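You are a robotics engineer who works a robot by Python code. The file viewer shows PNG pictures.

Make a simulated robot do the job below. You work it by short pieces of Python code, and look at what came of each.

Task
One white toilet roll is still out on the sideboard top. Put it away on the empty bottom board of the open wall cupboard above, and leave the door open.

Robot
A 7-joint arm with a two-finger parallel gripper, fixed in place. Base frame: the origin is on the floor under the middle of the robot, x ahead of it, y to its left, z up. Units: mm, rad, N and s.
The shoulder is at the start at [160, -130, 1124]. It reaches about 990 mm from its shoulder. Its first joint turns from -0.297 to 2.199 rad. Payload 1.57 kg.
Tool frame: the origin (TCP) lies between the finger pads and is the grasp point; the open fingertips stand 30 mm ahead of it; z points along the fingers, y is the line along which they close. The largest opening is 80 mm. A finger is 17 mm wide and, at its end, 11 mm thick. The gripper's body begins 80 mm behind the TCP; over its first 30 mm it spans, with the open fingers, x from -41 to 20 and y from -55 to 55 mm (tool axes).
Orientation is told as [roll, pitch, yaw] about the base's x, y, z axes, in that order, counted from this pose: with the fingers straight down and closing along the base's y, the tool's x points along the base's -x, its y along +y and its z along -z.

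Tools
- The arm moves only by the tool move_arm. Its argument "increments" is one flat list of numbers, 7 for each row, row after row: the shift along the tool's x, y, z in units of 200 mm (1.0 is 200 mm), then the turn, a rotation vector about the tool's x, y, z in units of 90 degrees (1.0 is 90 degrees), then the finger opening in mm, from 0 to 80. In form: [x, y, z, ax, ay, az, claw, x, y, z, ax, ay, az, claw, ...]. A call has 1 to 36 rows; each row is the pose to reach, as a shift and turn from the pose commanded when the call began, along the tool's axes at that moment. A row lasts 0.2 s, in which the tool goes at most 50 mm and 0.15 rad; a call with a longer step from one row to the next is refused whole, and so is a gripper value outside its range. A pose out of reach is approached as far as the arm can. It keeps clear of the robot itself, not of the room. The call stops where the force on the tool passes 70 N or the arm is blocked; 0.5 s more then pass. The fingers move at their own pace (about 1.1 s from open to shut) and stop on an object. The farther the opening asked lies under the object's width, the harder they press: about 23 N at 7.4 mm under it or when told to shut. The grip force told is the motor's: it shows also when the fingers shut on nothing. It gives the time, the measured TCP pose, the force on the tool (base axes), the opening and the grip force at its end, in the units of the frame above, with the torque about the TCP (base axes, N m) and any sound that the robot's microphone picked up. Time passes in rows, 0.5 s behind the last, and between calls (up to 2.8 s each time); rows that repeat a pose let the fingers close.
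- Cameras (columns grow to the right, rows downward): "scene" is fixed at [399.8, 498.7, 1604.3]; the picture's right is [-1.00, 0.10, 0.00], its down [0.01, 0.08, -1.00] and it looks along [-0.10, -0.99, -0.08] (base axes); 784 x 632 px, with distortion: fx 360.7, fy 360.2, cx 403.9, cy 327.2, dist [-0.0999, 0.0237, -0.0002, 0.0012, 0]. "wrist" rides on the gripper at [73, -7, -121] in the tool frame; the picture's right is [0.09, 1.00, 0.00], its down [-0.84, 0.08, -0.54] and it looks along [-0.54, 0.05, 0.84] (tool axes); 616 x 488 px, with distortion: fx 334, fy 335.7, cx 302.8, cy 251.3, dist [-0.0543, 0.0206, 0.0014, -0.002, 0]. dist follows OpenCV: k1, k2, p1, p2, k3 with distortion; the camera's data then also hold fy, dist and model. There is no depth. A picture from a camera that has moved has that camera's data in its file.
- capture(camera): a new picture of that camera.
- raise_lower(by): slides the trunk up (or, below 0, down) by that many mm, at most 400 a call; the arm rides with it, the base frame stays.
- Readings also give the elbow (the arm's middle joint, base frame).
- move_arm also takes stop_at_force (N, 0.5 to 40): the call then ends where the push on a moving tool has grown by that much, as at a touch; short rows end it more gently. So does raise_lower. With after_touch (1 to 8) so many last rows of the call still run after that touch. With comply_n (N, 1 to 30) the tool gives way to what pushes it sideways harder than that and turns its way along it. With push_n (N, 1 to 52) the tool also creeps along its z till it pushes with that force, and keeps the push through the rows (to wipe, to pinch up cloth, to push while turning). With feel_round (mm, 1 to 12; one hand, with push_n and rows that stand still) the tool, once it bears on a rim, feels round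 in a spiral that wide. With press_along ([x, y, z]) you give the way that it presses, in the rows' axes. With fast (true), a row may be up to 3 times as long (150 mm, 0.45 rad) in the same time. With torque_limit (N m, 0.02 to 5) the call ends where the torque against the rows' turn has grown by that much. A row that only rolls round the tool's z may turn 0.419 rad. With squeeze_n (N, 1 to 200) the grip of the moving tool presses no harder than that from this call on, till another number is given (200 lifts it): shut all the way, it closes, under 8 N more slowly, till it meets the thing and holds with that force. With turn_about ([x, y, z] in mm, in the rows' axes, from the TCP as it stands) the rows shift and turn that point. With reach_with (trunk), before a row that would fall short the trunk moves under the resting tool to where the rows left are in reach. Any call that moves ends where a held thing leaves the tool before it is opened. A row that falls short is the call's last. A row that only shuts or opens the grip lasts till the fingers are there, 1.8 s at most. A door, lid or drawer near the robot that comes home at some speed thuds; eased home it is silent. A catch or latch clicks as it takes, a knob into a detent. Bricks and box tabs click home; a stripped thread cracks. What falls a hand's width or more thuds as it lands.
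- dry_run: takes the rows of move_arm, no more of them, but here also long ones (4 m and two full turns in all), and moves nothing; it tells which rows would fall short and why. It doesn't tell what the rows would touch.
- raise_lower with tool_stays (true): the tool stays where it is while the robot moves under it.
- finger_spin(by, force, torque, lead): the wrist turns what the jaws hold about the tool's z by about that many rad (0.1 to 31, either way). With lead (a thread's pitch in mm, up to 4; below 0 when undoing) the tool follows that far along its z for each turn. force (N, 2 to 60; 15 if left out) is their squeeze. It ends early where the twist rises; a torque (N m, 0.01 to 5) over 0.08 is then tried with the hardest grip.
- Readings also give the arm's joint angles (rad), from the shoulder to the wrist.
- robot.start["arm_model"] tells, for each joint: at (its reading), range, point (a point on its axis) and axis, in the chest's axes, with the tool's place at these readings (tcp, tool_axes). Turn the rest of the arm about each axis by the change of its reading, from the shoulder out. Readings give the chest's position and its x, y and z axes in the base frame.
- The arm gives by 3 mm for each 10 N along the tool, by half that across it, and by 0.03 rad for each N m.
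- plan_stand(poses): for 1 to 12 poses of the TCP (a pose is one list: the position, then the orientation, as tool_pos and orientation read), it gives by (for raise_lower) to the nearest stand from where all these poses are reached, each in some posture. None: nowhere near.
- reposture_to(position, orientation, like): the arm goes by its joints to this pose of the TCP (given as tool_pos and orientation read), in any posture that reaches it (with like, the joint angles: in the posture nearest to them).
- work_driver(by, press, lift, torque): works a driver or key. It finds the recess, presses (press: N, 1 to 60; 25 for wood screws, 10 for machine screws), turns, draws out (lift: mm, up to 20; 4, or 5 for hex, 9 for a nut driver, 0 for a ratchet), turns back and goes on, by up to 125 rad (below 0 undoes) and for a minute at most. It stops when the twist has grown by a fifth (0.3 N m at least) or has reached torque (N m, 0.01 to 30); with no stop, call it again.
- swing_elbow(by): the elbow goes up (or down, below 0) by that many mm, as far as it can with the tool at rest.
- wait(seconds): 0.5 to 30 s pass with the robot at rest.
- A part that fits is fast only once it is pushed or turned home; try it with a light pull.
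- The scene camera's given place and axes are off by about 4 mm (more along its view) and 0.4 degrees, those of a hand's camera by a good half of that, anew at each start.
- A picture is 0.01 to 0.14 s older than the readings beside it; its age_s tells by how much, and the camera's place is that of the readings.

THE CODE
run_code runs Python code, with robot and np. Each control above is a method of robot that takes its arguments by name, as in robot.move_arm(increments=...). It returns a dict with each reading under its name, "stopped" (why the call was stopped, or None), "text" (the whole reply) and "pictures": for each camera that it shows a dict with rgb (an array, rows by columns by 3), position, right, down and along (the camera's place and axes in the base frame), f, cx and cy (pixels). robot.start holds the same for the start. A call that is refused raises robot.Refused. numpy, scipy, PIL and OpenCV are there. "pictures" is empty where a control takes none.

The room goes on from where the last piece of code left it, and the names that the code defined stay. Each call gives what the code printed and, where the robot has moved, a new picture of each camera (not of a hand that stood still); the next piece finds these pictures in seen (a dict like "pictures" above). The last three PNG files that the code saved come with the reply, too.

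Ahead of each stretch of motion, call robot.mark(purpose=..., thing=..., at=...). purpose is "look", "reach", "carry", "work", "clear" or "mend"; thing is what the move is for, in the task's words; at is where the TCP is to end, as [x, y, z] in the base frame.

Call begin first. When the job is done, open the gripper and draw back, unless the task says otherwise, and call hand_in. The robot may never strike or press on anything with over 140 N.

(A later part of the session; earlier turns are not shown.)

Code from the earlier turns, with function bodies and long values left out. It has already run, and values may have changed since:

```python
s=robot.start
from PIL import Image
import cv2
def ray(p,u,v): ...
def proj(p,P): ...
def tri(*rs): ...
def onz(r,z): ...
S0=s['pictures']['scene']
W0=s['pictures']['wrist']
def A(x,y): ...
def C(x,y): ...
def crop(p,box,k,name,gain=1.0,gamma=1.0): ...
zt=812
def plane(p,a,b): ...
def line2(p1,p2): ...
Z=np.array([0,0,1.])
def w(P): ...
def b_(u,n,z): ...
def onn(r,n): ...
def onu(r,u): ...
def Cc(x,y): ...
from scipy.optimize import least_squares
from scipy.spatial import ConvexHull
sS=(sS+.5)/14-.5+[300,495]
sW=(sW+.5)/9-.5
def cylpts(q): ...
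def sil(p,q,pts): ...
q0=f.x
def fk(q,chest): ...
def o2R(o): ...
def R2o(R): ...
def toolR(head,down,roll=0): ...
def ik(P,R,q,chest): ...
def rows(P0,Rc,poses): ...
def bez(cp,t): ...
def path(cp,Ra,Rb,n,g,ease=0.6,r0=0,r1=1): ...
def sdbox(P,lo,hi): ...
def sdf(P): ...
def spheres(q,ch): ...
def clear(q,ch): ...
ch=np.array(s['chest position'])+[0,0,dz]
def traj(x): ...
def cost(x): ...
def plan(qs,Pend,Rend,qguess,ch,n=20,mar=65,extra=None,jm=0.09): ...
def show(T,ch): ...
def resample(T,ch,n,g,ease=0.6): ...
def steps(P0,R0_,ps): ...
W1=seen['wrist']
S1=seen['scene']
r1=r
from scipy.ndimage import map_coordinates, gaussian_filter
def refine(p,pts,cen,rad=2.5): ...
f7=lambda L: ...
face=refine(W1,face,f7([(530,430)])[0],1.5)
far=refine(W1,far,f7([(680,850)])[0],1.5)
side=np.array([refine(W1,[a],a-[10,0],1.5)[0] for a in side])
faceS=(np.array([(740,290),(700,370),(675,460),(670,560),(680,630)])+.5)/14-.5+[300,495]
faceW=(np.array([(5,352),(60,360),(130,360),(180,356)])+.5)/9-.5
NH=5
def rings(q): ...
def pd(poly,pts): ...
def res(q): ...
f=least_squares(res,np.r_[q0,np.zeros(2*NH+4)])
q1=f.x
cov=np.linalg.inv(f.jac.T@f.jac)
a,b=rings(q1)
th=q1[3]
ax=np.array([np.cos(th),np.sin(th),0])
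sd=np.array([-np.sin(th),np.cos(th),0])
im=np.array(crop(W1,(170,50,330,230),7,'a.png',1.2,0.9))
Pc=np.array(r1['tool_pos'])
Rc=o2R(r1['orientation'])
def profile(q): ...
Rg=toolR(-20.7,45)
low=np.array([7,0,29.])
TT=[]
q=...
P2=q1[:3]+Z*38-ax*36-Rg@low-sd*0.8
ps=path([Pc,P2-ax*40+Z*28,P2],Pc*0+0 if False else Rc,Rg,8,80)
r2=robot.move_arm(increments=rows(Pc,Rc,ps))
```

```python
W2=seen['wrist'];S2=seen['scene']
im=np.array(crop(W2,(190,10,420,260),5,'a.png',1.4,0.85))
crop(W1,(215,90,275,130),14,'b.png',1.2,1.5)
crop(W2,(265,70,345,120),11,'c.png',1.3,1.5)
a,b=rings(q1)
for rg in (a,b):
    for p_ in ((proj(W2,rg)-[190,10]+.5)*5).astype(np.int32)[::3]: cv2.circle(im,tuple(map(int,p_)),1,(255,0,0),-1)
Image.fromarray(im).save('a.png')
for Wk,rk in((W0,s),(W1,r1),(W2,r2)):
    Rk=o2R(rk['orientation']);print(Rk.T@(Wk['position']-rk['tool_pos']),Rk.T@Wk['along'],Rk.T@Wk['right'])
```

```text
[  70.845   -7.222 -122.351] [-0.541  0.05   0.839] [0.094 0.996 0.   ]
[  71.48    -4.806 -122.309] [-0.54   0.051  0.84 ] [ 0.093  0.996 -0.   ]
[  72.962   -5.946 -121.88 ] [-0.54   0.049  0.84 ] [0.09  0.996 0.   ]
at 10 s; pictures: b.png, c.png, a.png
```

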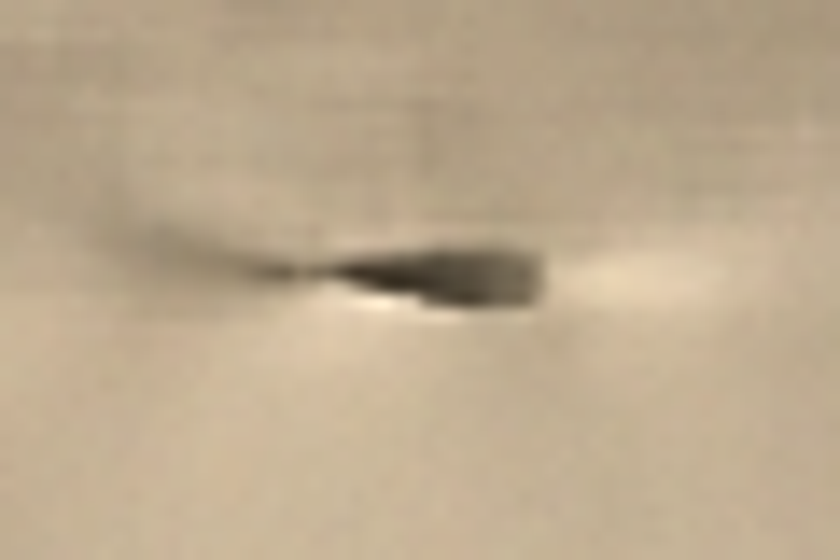

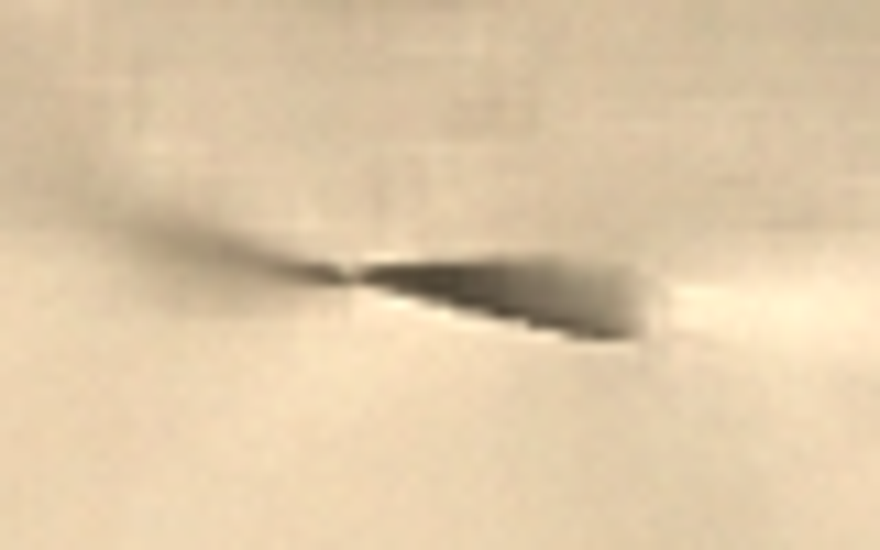

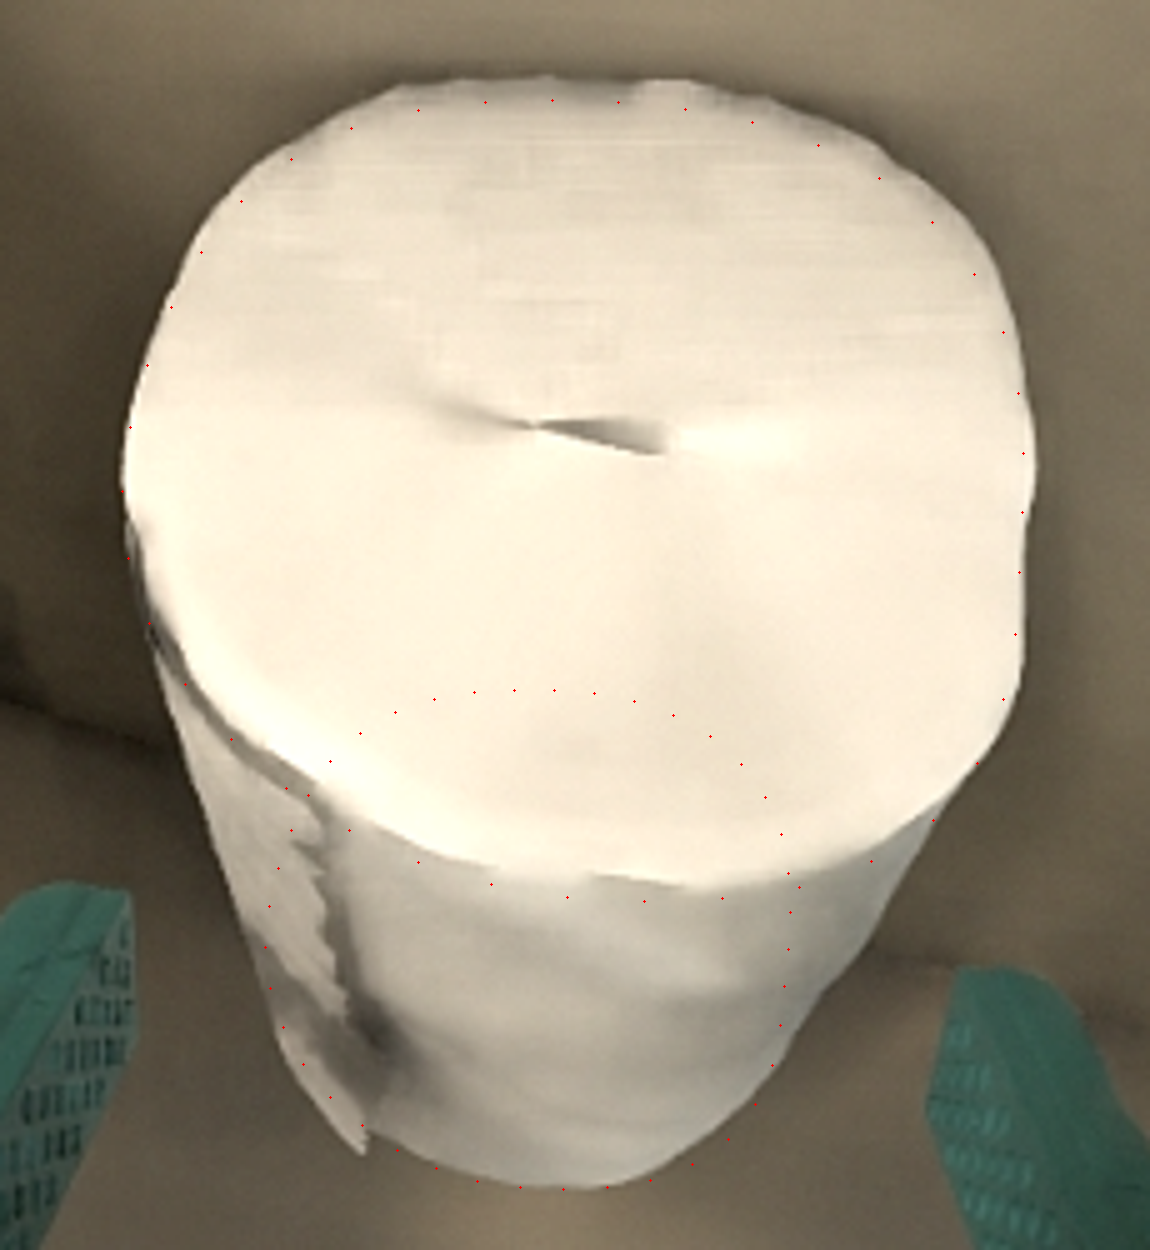

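```python
f5=lambda L:(np.array(L,float)+.5)/5-.5+[190,10]
face2=f5([(122,480),(130,405),(160,320),(195,238),(250,172),(325,125),(400,87),(480,78),(560,76),(680,80),(770,98),(860,133),(930,183),(985,245),(1018,330),(1035,450),(1025,550),(1025,650),(1005,728),(950,795),(880,842),(800,872),(700,887),(590,873),(490,868),(400,835),(320,782),(240,730),(180,655),(145,580)])
face2[:20]=refine(W2,face2[:20],f5([(580,470)])[0],1.5)
far2=refine(W2,f5([(400,1145),(460,1172),(530,1187),(610,1187),(680,1155),(740,1108),(775,1060)]),f5([(540,930)])[0],1.5)
def sh(p,d): p=dict(p);p['position']=p['position']+d;return p
def res2(x):
    q=x[:-5];a,b=rings(q);th=q[3];ax=np.array([np.cos(th),np.sin(th),0]);sd=np.array([-np.sin(th),np.cos(th),0])
    a=a+np.outer((a-q[:3])@sd*x[-2]+(a[:,2]-q[2])*x[-1],ax)
    ab=np.vstack([a,b]);oS=q[-4:-2];oW=q[-2:];W=sh(W1,x[-5:-2])
    return np.concatenate([pd(proj(W2,a),face2)*.7,pd(proj(W2,b),far2)*.4,pd(proj(W,a),face),pd(proj(W,b),far)*.6,pd(proj(W,ab),side)*.3,2*pd(proj(S0,ab)+oS,sS),2*pd(proj(S0,a)+oS,faceS),2*pd(proj(W0,ab)+oW,sW),2*pd(proj(W0,a)+oW,faceW),[(a[:,2].min()-zt)/3],oS/2,oW/1.5,q[6:-4]/4,x[-5:-2]/0.7,x[-2:]/.05])
f=least_squares(res2,np.r_[q1,np.zeros(5)]);q2=f.x[:-5];print(f.x,np.degrees(q2[3]),np.abs(f.fun).max())
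profile(q2)
th=q2[3];ax=np.array([np.cos(th),np.sin(th),0]);sd=np.array([-np.sin(th),np.cos(th),0])
a,b=rings(q2);print('z',a[:,2].min(),a[:,2].max())
for an in range(-20,110,5):
    d=sd*np.cos(np.radians(an))+Z*np.sin(np.radians(an));print(an,round(np.ptp(a@d),1),end='; ')
print()
Rm=np.array([ax,sd,Z])
P2m=np.array(r2['tool_pos']);R2m=o2R(r2['orientation'])
for px in [(215.6,188),(217.3,215),(381.7,203.7),(375,231)]:
    o,d=ray(W2,*px);dt=R2m.T@d;t=(121.5+30)/dt[2];P=o+d*t
    print(R2m.T@(P-P2m),Rm@(P-q2[:3]))
print('left side silhouette at mid length')
for px in side:
    o,d=ray(W1,*px);o=Rm@(o-q2[:3]);d=Rm@d
    print([(o+d*(h-o[2])/d[2]).round(1) for h in (10,15,20)])
```

```text
[ 514.451 -615.117  856.963   -0.362   41.09   112.753   -0.058   -0.093
   -0.999   -0.086   -1.221   -0.08    -0.233    0.208   -0.04    -0.221
    0.027   -0.088    0.104   -1.039   -1.006    0.28    -1.09     0.016
    0.017] -20.716955794747122 1.6846265621901466
-15 842 38.0 -38.1 76.0
-10 847 38.5 -39.5 78.0
-5 852 38.6 -40.4 79.1
0 857 38.5 -41.0 79.5
5 862 38.4 -41.0 79.4
10 867 38.1 -40.4 78.5
15 872 37.6 -39.0 76.6
20 877 36.4 -36.6 73.0
25 882 34.4 -33.0 67.4
30 887 30.9 -28.0 58.9
35 892 24.6 -20.7 45.3
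z 817.0538796865704 897.2233900718813
-20 83.2; -15 82.4; -10 81.5; -5 80.6; 0 79.7; 5 79.7; 10 80.3; 15 81.1; 20 82.1; 25 83.0; 30 83.8; 35 84.3; 40 84.7; 45 84.9; 50 84.8; 55 84.4; 60 83.8; 65 83.1; 70 82.2; 75 81.2; 80 80.4; 85 80.0; 90 80.2; 95 80.7; 100 81.3; 105 82.0; 
[  7.991 -42.377  29.62 ] [-31.037 -41.902  34.709]
[ -6.526 -42.2    29.62 ] [-20.829 -41.749  45.032]
[ 7.166 39.372 29.62 ] [-30.491  39.846  35.525]
[-8.39  39.201 29.62 ] [-19.553  39.648  46.587]
left side silhouette at mid length
[array([ 4.5, 41.1, 10. ]), array([-6.5, 41.7, 15. ]), array([-17.4,  42.4,  20. ])]
[array([-20.1,  42.2,  10. ]), array([-30.1,  42.8,  15. ]), array([-40.1,  43.4,  20. ])]
[array([-43.1,  41.8,  10. ]), array([-52.2,  42.4,  15. ]), array([-61.2,  43. ,  20. ])]
[array([-60.8,  42.1,  10. ]), array([-69.2,  42.7,  15. ]), array([-77.6,  43.3,  20. ])]
[array([-77.7,  40.3,  10. ]), array([-85.4,  41. ,  15. ]), array([-93.2,  41.6,  20. ])]
at 10 s; pictures: none, as the robot has not moved
```

```python
way=[(-27,33.5),(-22,31.5),(-17,29),(-12,26.5),(-8,24),(-5,21.5),(-3,19.5),(-1.5,17.5),(-.5,15.5)]+[(0,h) for h in np.arange(13.5,-7,-2)]
ps=[(P2m+ax*(a_+31)+Z*(h-35)+sd*0.2,Rg,80) for a_,h in way]
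robot.mark(purpose='reach',thing='white toilet roll',at=[float(x) for x in ps[-1][0]])
r3=robot.move_arm(increments=rows(P2m,Rg,ps),stop_at_force=2.0);print(r3['text']);print(Rm@(np.array(r3['tool_pos'])-P2m))
```

```text
clock: 14.9
tool_pos: [498.9, -608.2, 879.1]
orientation: [0.006, -0.791, -0.364]
contact_force: [0.1, 0.7, 0.0]
wrist_torque: [0.0, -0.01, 0.0]
width: 80.0
grasp_force: 0.1
joint angles: [0.654, 0.44, -0.614, 1.986, 1.48, 0.777, -1.939]
elbow: [307.2, -267.3, 1253.0]
joints allow a turn about the tool's z of: [4.887, -1.047]
trunk travel left (down, up): [-479.0, 311.0]
chest position: [159.6, -0.9, 904.4]
chest axes: [[1.0, 0.0, -0.0004], [0.0, 1.0, 0.0003], [0.0004, -0.0003, 1.0]]
[ 29.505   0.574 -39.2  ]
at 15 s; pictures: scene, wrist
```

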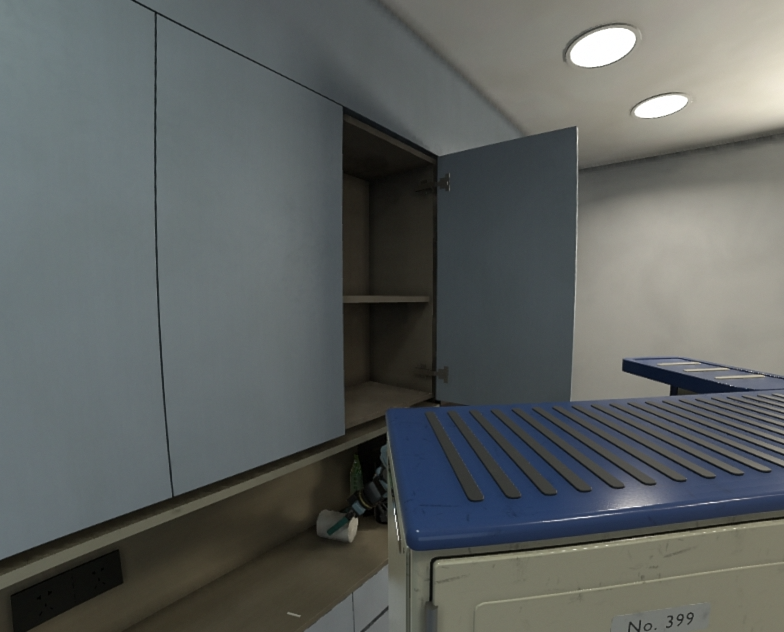

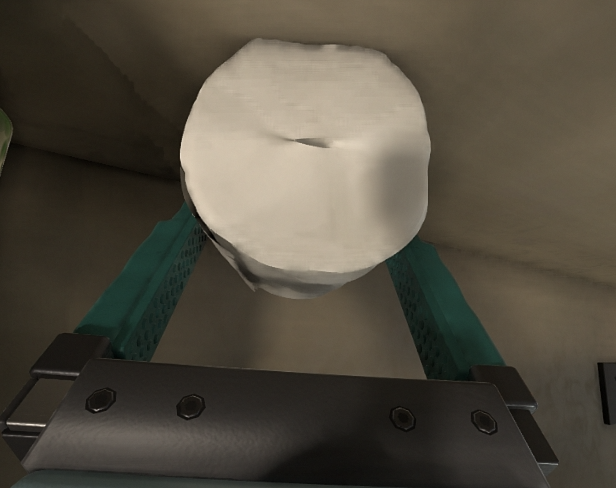

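```python
P3=np.array(r3['tool_pos'])
ps=[(P3+(ax*8-Z*9)*t,Rg,80) for t in np.linspace(.2,1,5)]
robot.mark(purpose='reach',thing='white toilet roll',at=[float(x) for x in ps[-1][0]])
r4=robot.move_arm(increments=rows(P3,Rg,ps),stop_at_force=2.0);print(r4['text'])
if not r4['stopped']:
    r5=robot.move_arm(increments=[0,0,0,0,0,0,0],squeeze_n=16);print(r5['text'])
```

```text
clock: 16.3
tool_pos: [505.8, -611.8, 869.1]
orientation: [0.006, -0.791, -0.364]
contact_force: [0.4, -0.2, 0.3]
wrist_torque: [-0.01, -0.02, 0.01]
width: 80.0
grasp_force: 0.1
joint angles: [0.66, 0.466, -0.6, 1.977, 1.51, 0.771, -1.96]
elbow: [310.1, -272.9, 1251.7]
joints allow a turn about the tool's z of: [4.887, -1.047]
trunk travel left (down, up): [-479.0, 311.0]
chest position: [159.7, -0.9, 904.4]
chest axes: [[1.0, 0.0, -0.0004], [0.0, 1.0, 0.0003], [0.0004, -0.0003, 1.0]]
clock: 17.8
tool_pos: [506.3, -611.7, 869.5]
orientation: [0.0, -0.79, -0.362]
contact_force: [-0.6, -0.2, -0.1]
mean force: [-0.01, 0.37, 0.03]
wrist_torque: [0.0, 0.01, 0.04]
width: 54.8
grasp_force: 9.6
joint angles: [0.658, 0.464, -0.6, 1.977, 1.508, 0.768, -1.96]
elbow: [314.5, -275.3, 1253.2]
joints allow a turn about the tool's z of: [4.887, -1.047]
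trunk travel left (down, up): [-479.0, 311.0]
chest position: [159.6, -0.9, 904.4]
chest axes: [[1.0, 0.0, -0.0004], [0.0, 1.0, 0.0003], [0.0004, -0.0003, 1.0]]
at 18 s; pictures: scene, wrist
```

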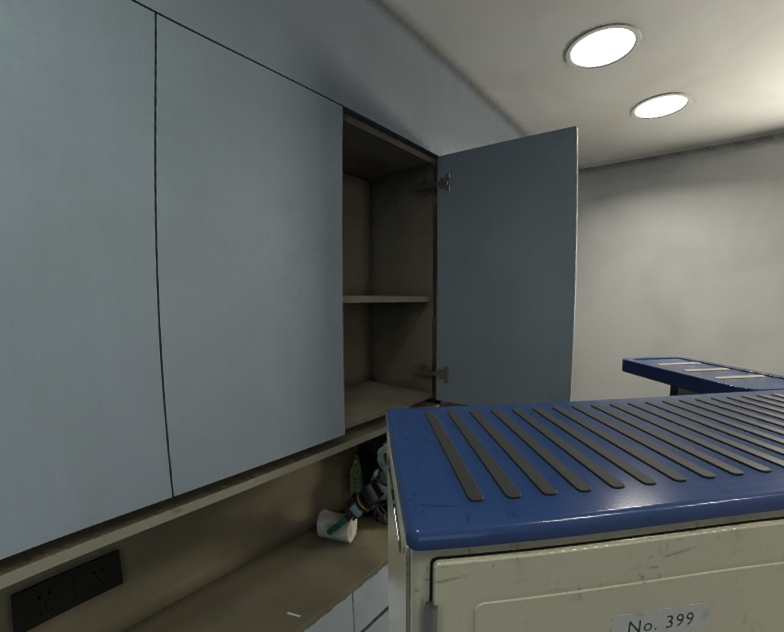

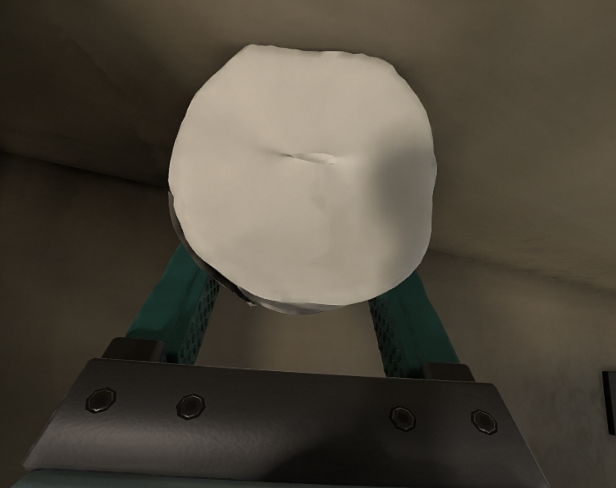

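```python
c=robot.capture(camera='wrist');print(c['text'])
W5=c['pictures']['wrist'];crop(W5,(0,0,616,488),2,'a.png',1.6,0.75)
crop(seen['scene'],(300,470,400,555),12,'c.png',1.5,0.8)
P5=np.array(r5['tool_pos']);print(w(P5),Rm@(P5-q2[:3]))
```

```text
taken
[-74.529 790.545 869.5  ] [-8.833  0.312 12.537]
at 18 s; pictures: a.png, c.png
```

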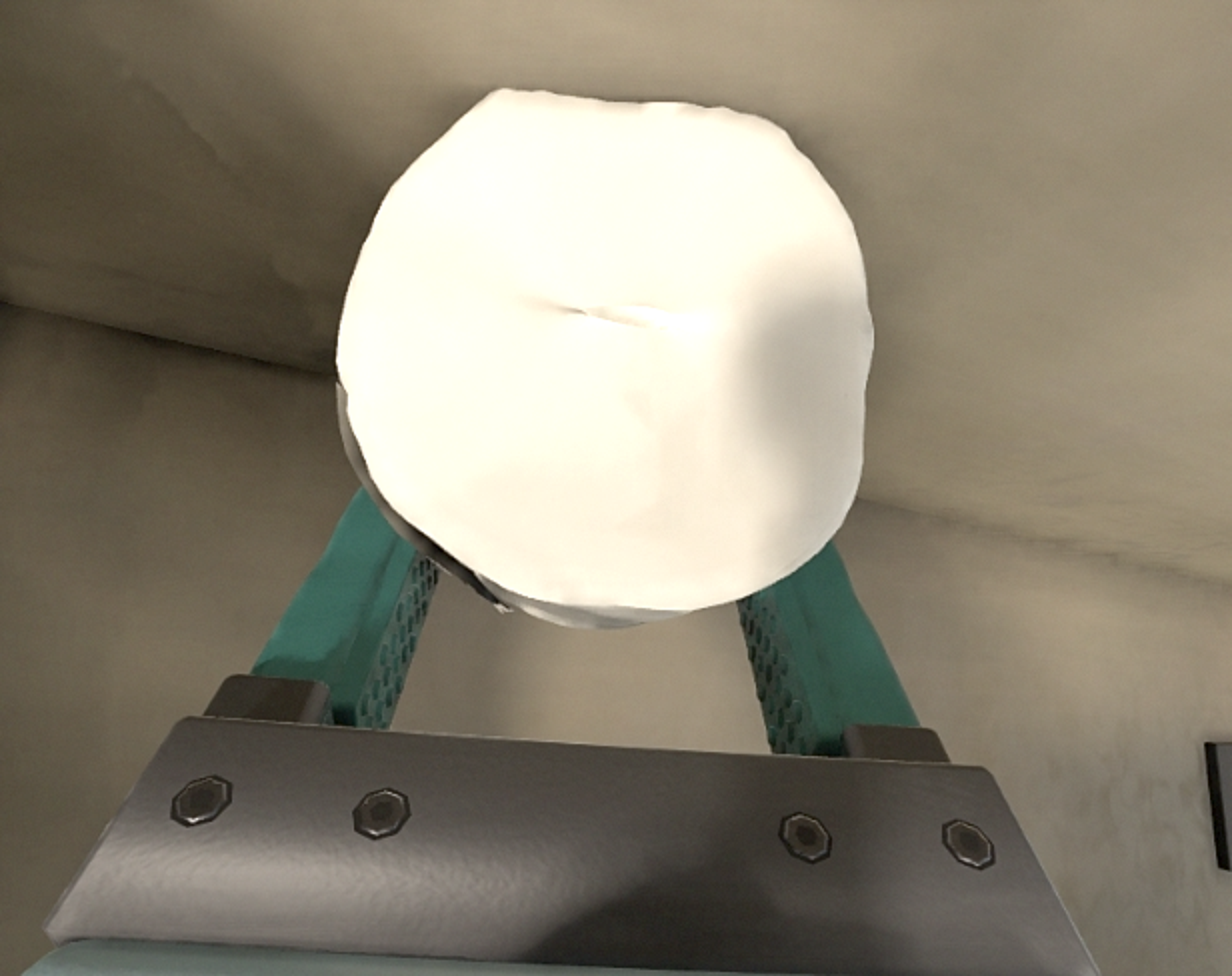

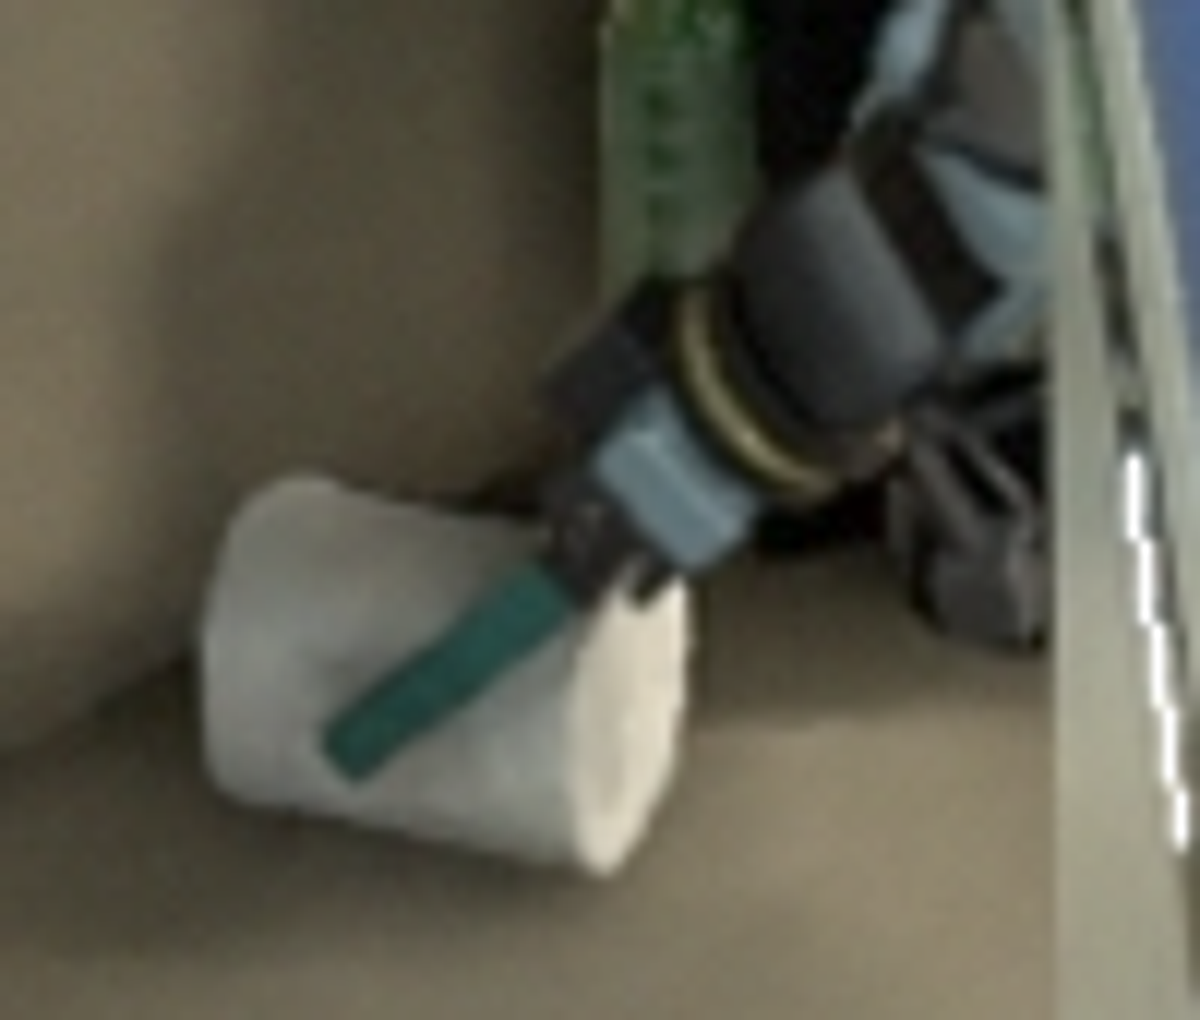

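```python
from scipy.interpolate import CubicSpline
wp=np.array([[*w(P5),-20.7],(-74,768,905,-20.7),(-78,660,955,-20.7),(-108,545,1035,-20.7),(-158,487,1150,-21),(-178,476,1260,-22),(-178,493,1350,-24),(-170,555,1388,-28),(-156,660,1383,-34),(-145,738,1360,-38)])
L=np.r_[0,np.cumsum(np.linalg.norm(np.diff(wp[:,:3],axis=0),axis=1))];cs=CubicSpline(L,wp,bc_type='natural')
n=30;v=np.minimum(1,np.minimum(np.arange(1,n+1)/6.5,np.arange(n,0,-1)/7.5));sL=np.cumsum(v)/v.sum()*L[-1]
psC=[(b_(*cs(x)[:3]),toolR(cs(x)[3],45),0) for x in sL]
print(steps(P5,Rg,psC))
a,b=rings(q2);rollT=(np.vstack([a,b,(a+b)/2])-P5)@Rg
q=np.array(r5['joint angles'])
for P,R,g in psC:
    q,e=ik(P,R,q,ch);cl=clear(q,ch);print(q.round(2),round(e,1),w(P).round(),cl.min().round(),cl.argmin(),'roll',sdf(P+rollT@R.T).min().round())
print(robot.dry_run(increments=rows(P5,Rg,psC))['text'])
```

```text
(np.float64(39.81843621802197), np.float64(0.039794646308204236))
[ 0.65  0.45 -0.61  1.98  1.49  0.77 -1.94] 0.0 [-74. 788. 875.] 25.0 3 roll 10.0
[ 0.64  0.43 -0.62  1.99  1.46  0.76 -1.92] 0.0 [-74. 782. 885.] 29.0 3 roll 21.0
[ 0.63  0.38 -0.63  2.    1.41  0.76 -1.88] 0.0 [-74. 772. 900.] 36.0 3 roll 35.0
[ 0.61  0.32 -0.65  2.03  1.36  0.76 -1.85] 0.0 [-74. 757. 916.] 38.0 13 roll 51.0
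[ 0.6   0.25 -0.67  2.08  1.3   0.74 -1.82] 0.0 [-74. 732. 930.] 37.0 13 roll 65.0
[ 0.59  0.15 -0.69  2.15  1.22  0.72 -1.8 ] 0.0 [-75. 699. 942.] 45.0 13 roll 75.0
[ 0.59  0.03 -0.7   2.22  1.12  0.7  -1.75] 0.0 [-78. 661. 955.] 64.0 11 roll 89.0
[ 0.61 -0.09 -0.69  2.27  0.99  0.69 -1.67] 0.0 [-83. 625. 971.] 79.0 11 roll 97.0
[ 0.67 -0.19 -0.66  2.29  0.85  0.71 -1.56] 0.0 [-89. 593. 990.] 90.0 9 roll 106.0
[ 0.74 -0.28 -0.62  2.28  0.72  0.78 -1.47] 0.0 [ -99.  565. 1014.] 104.0 9 roll 107.0
[ 0.97 -0.31 -0.48  2.24  0.71  0.91 -1.47] 0.1 [-110.  541. 1040.] 103.0 13 roll 111.0
[ 1.29 -0.31 -0.3   2.18  0.74  1.08 -1.52] 0.2 [-124.  520. 1070.] 101.0 13 roll 117.0
[ 1.48 -0.31 -0.21  2.1   0.74  1.23 -1.54] 0.1 [-139.  504. 1101.] 103.0 13 roll 96.0
[ 1.49 -0.31 -0.24  2.    0.72  1.32 -1.5 ] 0.0 [-153.  491. 1134.] 103.0 3 roll 71.0
[ 1.5  -0.3  -0.26  1.89  0.7   1.42 -1.46] 0.0 [-164.  483. 1169.] 91.0 9 roll 52.0
[ 1.51 -0.28 -0.28  1.77  0.7   1.5  -1.41] 0.0 [-172.  478. 1206.] 77.0 9 roll 43.0
[ 1.51 -0.25 -0.29  1.64  0.7   1.58 -1.34] 0.0 [-177.  476. 1244.] 74.0 9 roll 42.0
[ 1.51 -0.21 -0.29  1.5   0.72  1.67 -1.27] 0.0 [-179.  476. 1283.] 75.0 9 roll 43.0
[ 1.51 -0.17 -0.3   1.34  0.74  1.75 -1.19] 0.0 [-179.  481. 1322.] 74.0 9 roll 41.0
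[ 1.5  -0.11 -0.28  1.18  0.76  1.79 -1.08] 0.0 [-178.  497. 1355.] 76.0 9 roll 39.0
[ 1.47 -0.04 -0.25  1.03  0.75  1.79 -0.96] 0.0 [-174.  527. 1378.] 77.0 9 roll 44.0
[ 1.43  0.02 -0.21  0.92  0.72  1.75 -0.84] 0.0 [-169.  564. 1390.] 80.0 9 roll 55.0
[ 1.38  0.08 -0.18  0.84  0.67  1.7  -0.75] 0.0 [-164.  602. 1392.] 83.0 8 roll 58.0
[ 1.32  0.13 -0.16  0.79  0.61  1.65 -0.67] 0.0 [-159.  637. 1388.] 76.0 4 roll 54.0
[ 1.27  0.17 -0.15  0.76  0.57  1.6  -0.62] 0.0 [-155.  666. 1381.] 58.0 3 roll 47.0
[ 1.23  0.2  -0.15  0.74  0.53  1.57 -0.57] 0.0 [-152.  690. 1375.] 40.0 3 roll 40.0
[ 1.2   0.23 -0.15  0.71  0.51  1.54 -0.54] 0.0 [-149.  709. 1369.] 28.0 3 roll 35.0
[ 1.18  0.26 -0.15  0.69  0.49  1.52 -0.52] 0.0 [-147.  724. 1365.] 22.0 3 roll 30.0
[ 1.17  0.28 -0.15  0.68  0.48  1.51 -0.5 ] 0.0 [-146.  733. 1362.] 19.0 3 roll 27.0
[ 1.16  0.28 -0.15  0.67  0.47  1.51 -0.49] 0.0 [-145.  738. 1360.] 18.0 3 roll 26.0
every row is in reach
at 18 s; pictures: scene, wrist
```

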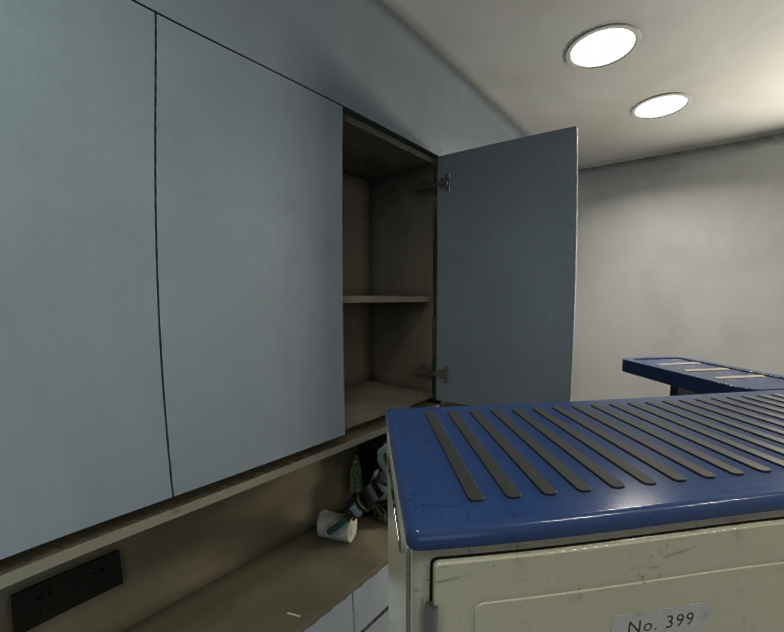

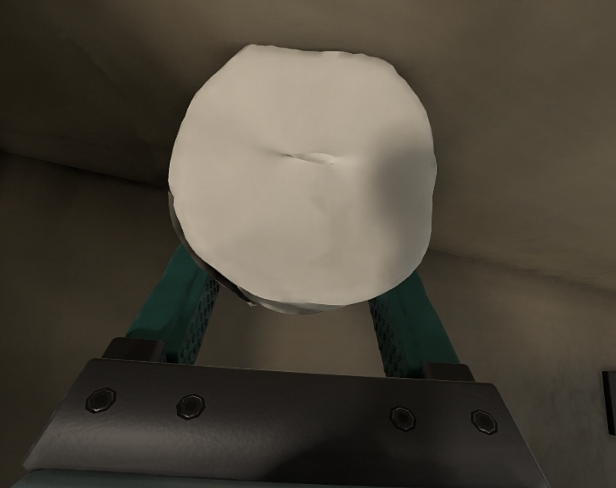

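```python
wp=np.array([[*w(P5),-20.7],(-74,768,905,-20.7),(-82,660,955,-20.7),(-124,550,1035,-20.7),(-168,490,1150,-21),(-180,476,1260,-22),(-178,493,1350,-24),(-170,555,1388,-28),(-157,650,1383,-34),(-147,722,1360,-38)])
L=np.r_[0,np.cumsum(np.linalg.norm(np.diff(wp[:,:3],axis=0),axis=1))];cs=CubicSpline(L,wp,bc_type='natural')
sL=np.cumsum(v)/v.sum()*L[-1]
psC=[(b_(*cs(x)[:3]),toolR(cs(x)[3],45),0) for x in sL]
d=robot.dry_run(increments=rows(P5,Rg,psC))['text'];print(d)
if 'every row' in d:
    robot.mark(purpose='carry',thing='white toilet roll',at=[float(x) for x in psC[-1][0]])
    r6=robot.move_arm(increments=rows(P5,Rg,psC));print(r6['text'],w(r6['tool_pos']))
```

```text
every row is in reach
clock: 24.3
tool_pos: [406.7, -613.0, 1359.9]
orientation: [0.0, -0.79, -0.665]
contact_force: [0.1, -0.8, -1.3]
wrist_torque: [0.04, -0.01, -0.03]
width: 46.3
grasp_force: 12.6
joint angles: [1.031, 0.229, -0.372, 0.768, 0.56, 1.496, -0.55]
elbow: [214.9, -246.6, 1289.7]
joints allow a turn about the tool's z of: [3.665, -2.443]
trunk travel left (down, up): [-479.0, 311.0]
chest position: [159.6, -0.8, 904.3]
chest axes: [[1.0, 0.0, -0.0003], [0.0, 1.0, 0.0003], [0.0003, -0.0003, 1.0]] [-145.876  721.037 1359.9  ]
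at 24 s; pictures: scene, wrist
```

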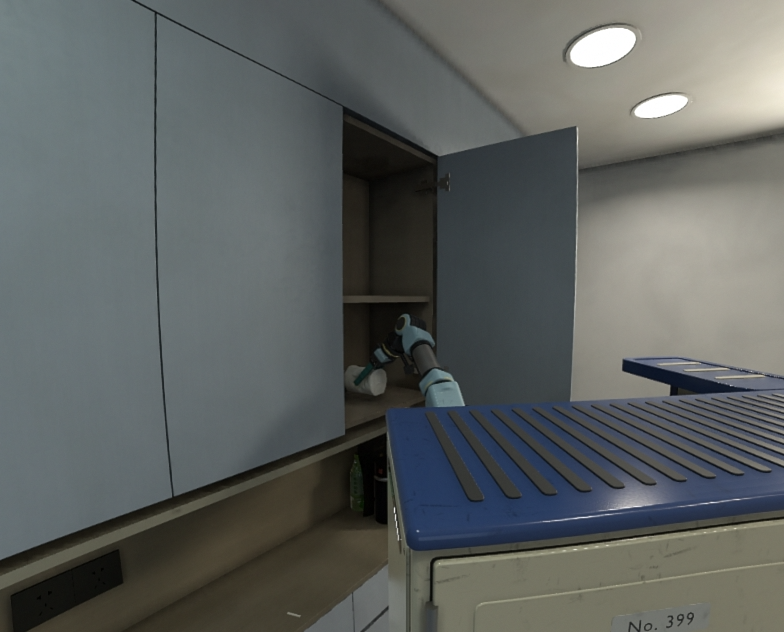

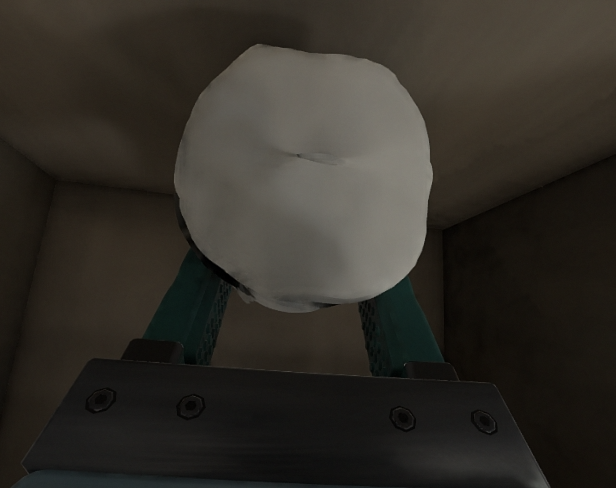

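```python
W6=seen['wrist'];S6=seen['scene']
Pk,e=tri(ray(W6,55,180),ray(S0,*Cc(303,665)));print(w(Pk),e,w(onn(ray(W6,443,230),911)))
P6=np.array(r6['tool_pos']);R6=psC[-1][1]
zs=[-3,-7,-11,-14,-17,-19,-21,-23,-25,-27,-29]
ps=[(P6+Z*z,R6,0) for z in zs]
robot.mark(purpose='carry',thing='white toilet roll',at=[float(P6[0]),float(P6[1]),1335.])
r7=robot.move_arm(increments=rows(P6,R6,ps),stop_at_force=1.8);print(r7['text'],w(r7['tool_pos']))
```

```text
[-352.033  912.816 1280.534] [np.float64(0.3), np.float64(0.3)] [  48.018  911.    1282.493]
clock: 27.0
tool_pos: [405.7, -614.1, 1329.7]
orientation: [-0.001, -0.793, -0.662]
contact_force: [0.5, -0.1, -0.6]
wrist_torque: [0.0, -0.01, 0.01]
width: 46.0
grasp_force: 12.6
joint angles: [0.995, 0.161, -0.361, 0.963, 0.524, 1.375, -0.597]
elbow: [205.0, -220.6, 1295.6]
joints allow a turn about the tool's z of: [3.665, -2.443]
trunk travel left (down, up): [-479.0, 311.0]
chest position: [159.5, -0.8, 904.4]
chest axes: [[1.0, 0.0, -0.0003], [0.0, 1.0, 0.0002], [0.0003, -0.0002, 1.0]] [-147.361  721.107 1329.7  ]
at 27 s; pictures: scene, wrist
```

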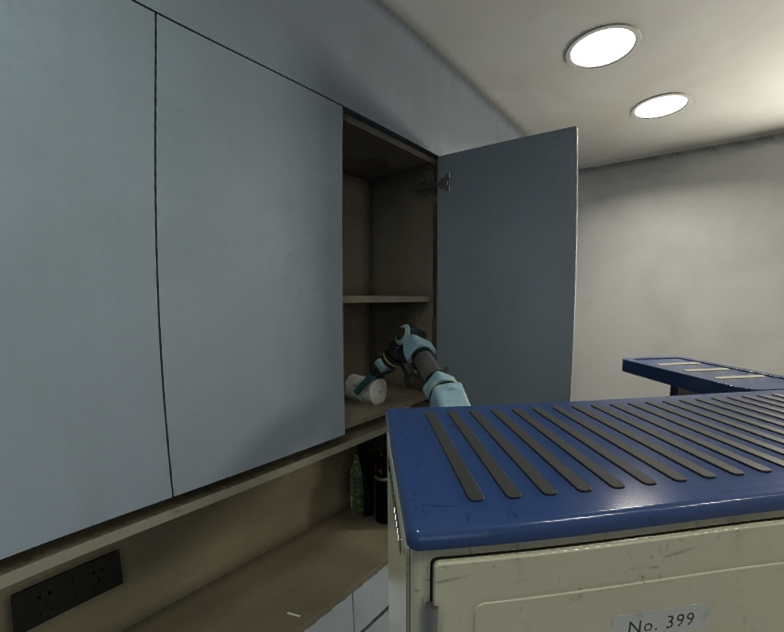

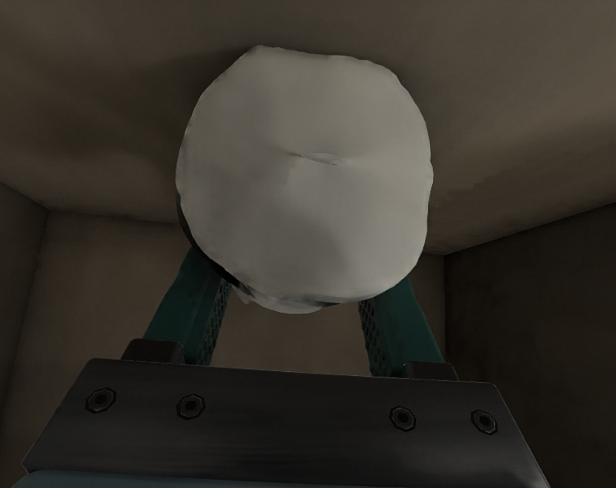

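```python
P7=np.array(r7['tool_pos'])
robot.mark(purpose='clear',thing='white toilet roll',at=[float(x) for x in P7])
r8=robot.move_arm(increments=[0,0,0,0,0,0,80]);print(r8['text'])
```

```text
clock: 27.9
tool_pos: [405.2, -614.0, 1329.6]
orientation: [-0.001, -0.793, -0.662]
contact_force: [0.1, -0.7, 0.2]
mean force: [0.63, -0.19, -0.39]
wrist_torque: [-0.03, -0.02, -0.03]
width: 79.9
grasp_force: 0.1
joint angles: [0.995, 0.161, -0.363, 0.963, 0.525, 1.374, -0.597]
elbow: [200.9, -222.0, 1296.2]
joints allow a turn about the tool's z of: [3.665, -2.443]
trunk travel left (down, up): [-479.0, 311.0]
chest position: [159.5, -0.8, 904.3]
chest axes: [[1.0, 0.0, -0.0003], [0.0, 1.0, 0.0002], [0.0003, -0.0002, 1.0]]
at 28 s; pictures: scene, wrist
```

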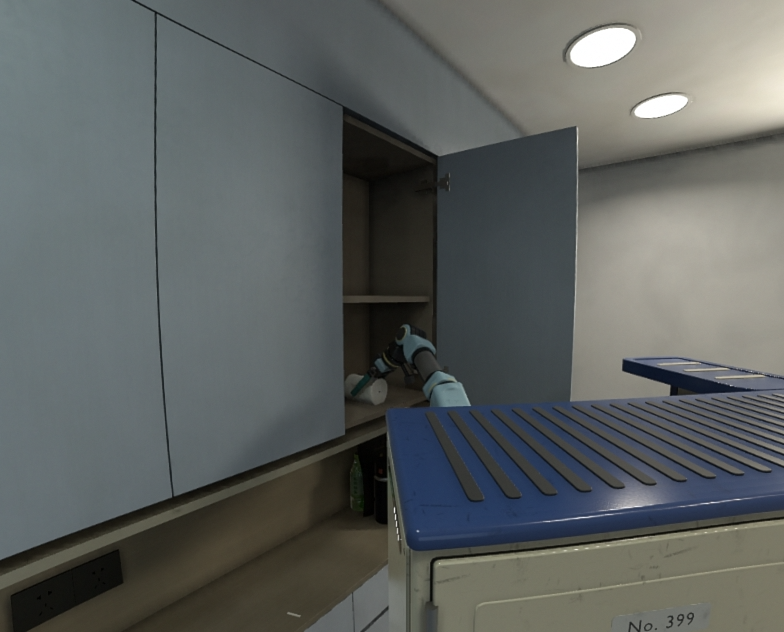

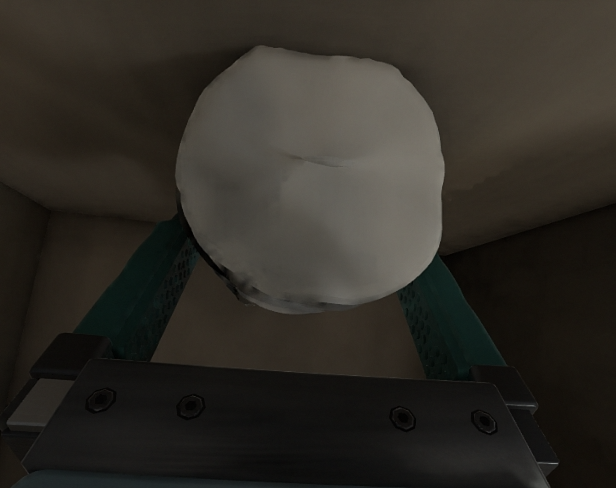

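```python
P8=np.array(r8['tool_pos']);hd=np.array([np.cos(np.radians(-38)),np.sin(np.radians(-38)),0])
way=[(2,3),(5,7),(9,13),(14,20),(20,28),(28,37),(40,47),(57,56),(80,62),(110,65),(142,66),(172,66),(195,66),(209,66),(215,66)]
ps=[(P8-hd*a_+Z*h,R6,80) for a_,h in way]
q=np.array(r8['joint angles']);cl=[]
for P,R,g in ps:
    q,e=ik(P,R,q,ch);cl.append(clear(q,ch).min().round())
print(np.array(cl))
d=robot.dry_run(increments=rows(P8,R6,ps))['text'];print(d)
if 'every row' in d and min(cl)>10:
    robot.mark(purpose='clear',thing='white toilet roll',at=[float(x) for x in ps[-1][0]])
    r9=robot.move_arm(increments=rows(P8,R6,ps));print(r9['text'],w(r9['tool_pos']))
```

```text
[ 23.  27.  33.  40.  43.  43.  48.  60.  71.  85.  86.  89.  97. 103.
 107.]
every row is in reach
clock: 31.3
tool_pos: [234.7, -482.5, 1396.3]
orientation: [-0.001, -0.793, -0.662]
contact_force: [0.7, -0.2, -0.3]
wrist_torque: [0.02, 0.01, 0.0]
width: 79.9
grasp_force: 0.0
joint angles: [1.168, -0.122, -0.468, 1.035, 0.583, 1.689, -0.75]
elbow: [137.0, -124.6, 1306.4]
joints allow a turn about the tool's z of: [3.665, -2.269]
trunk travel left (down, up): [-479.0, 311.0]
chest position: [159.5, -0.6, 904.4]
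chest axes: [[1.0, 0.0, -0.0002], [0.0, 1.0, 0.0], [0.0002, 0.0, 1.0]] [-175.221  507.137 1396.3  ]
at 31 s; pictures: scene, wrist
```

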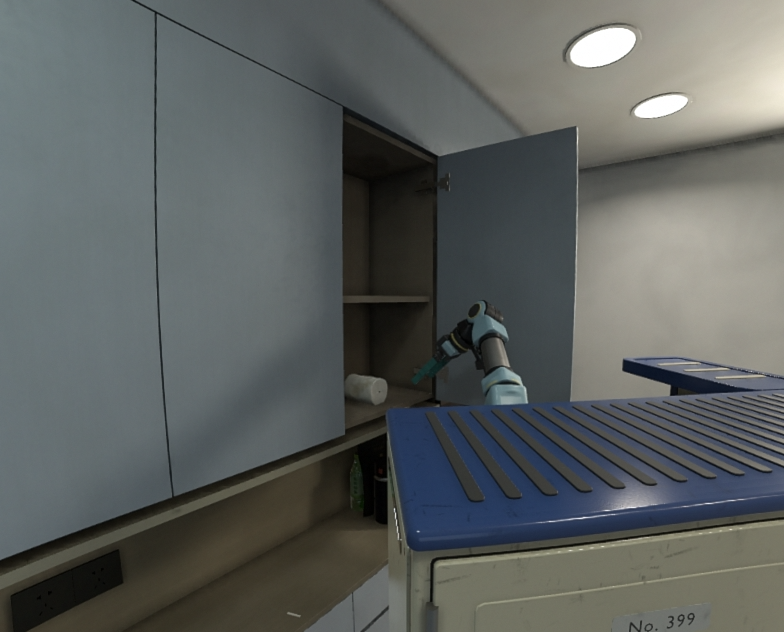

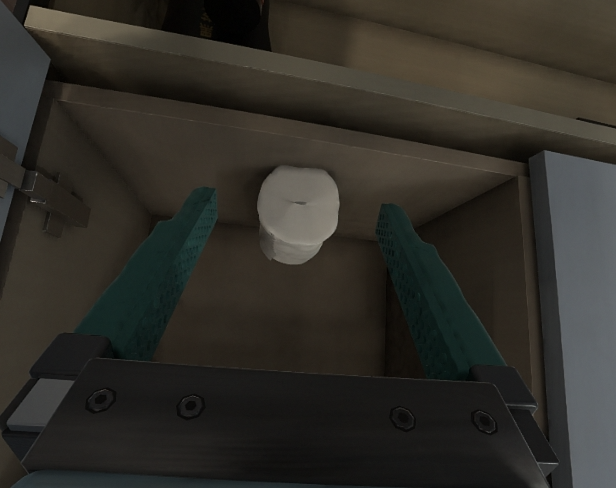

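```python
W9=seen['wrist'];S9=seen['scene']
print('roll near end',w(onz(ray(W9,301,167),1281)),'board edge',w(onz(ray(W9,301,137),1281)))
c=robot.capture(camera='wrist')['pictures']['wrist']
print(np.abs(c['rgb'][160:270,250:345].astype(float)-W9['rgb'][160:270,250:345]).mean())
i0=crop(S0,(280,110,600,632),2.2,'a.png',1.8,0.7);i1=crop(S9,(280,110,600,632),2.2,'a.png',1.8,0.7)
Image.fromarray(np.hstack([np.array(i0),np.array(i1)])).save('a.png')
```

```text
roll near end [-153.658  671.532 1281.   ] board edge [-163.479  617.47  1281.   ]
3.220287081339713
at 31 s; pictures: a.png
```

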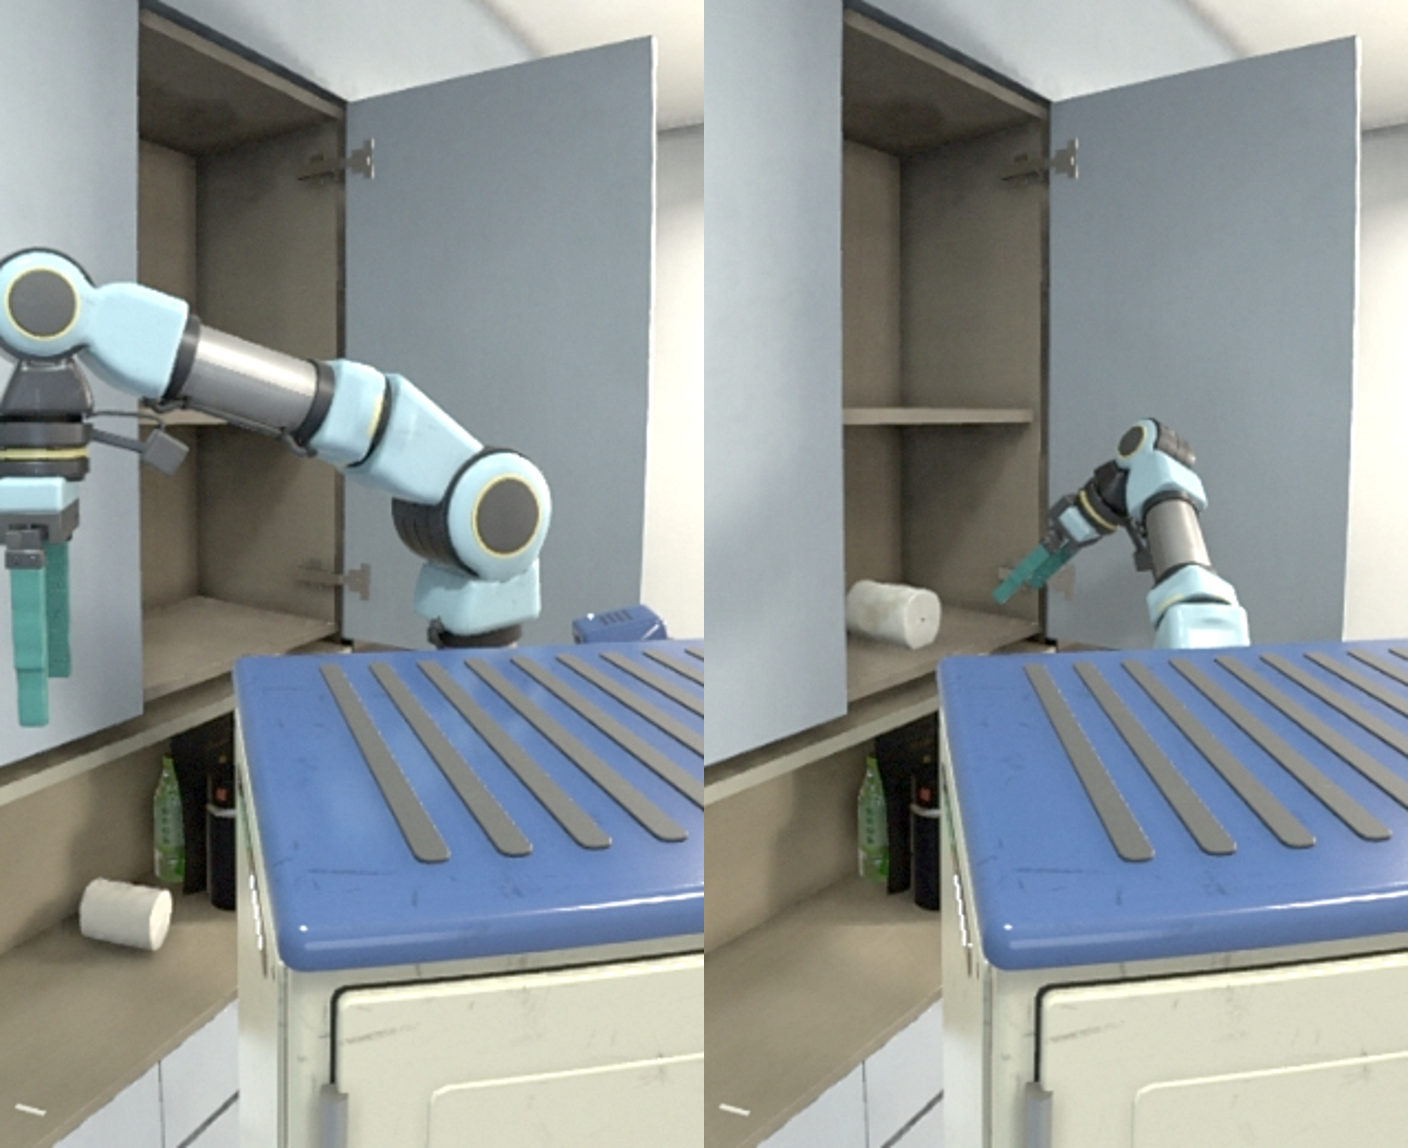

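Request:
hand_in()

```text
Handed in.
```

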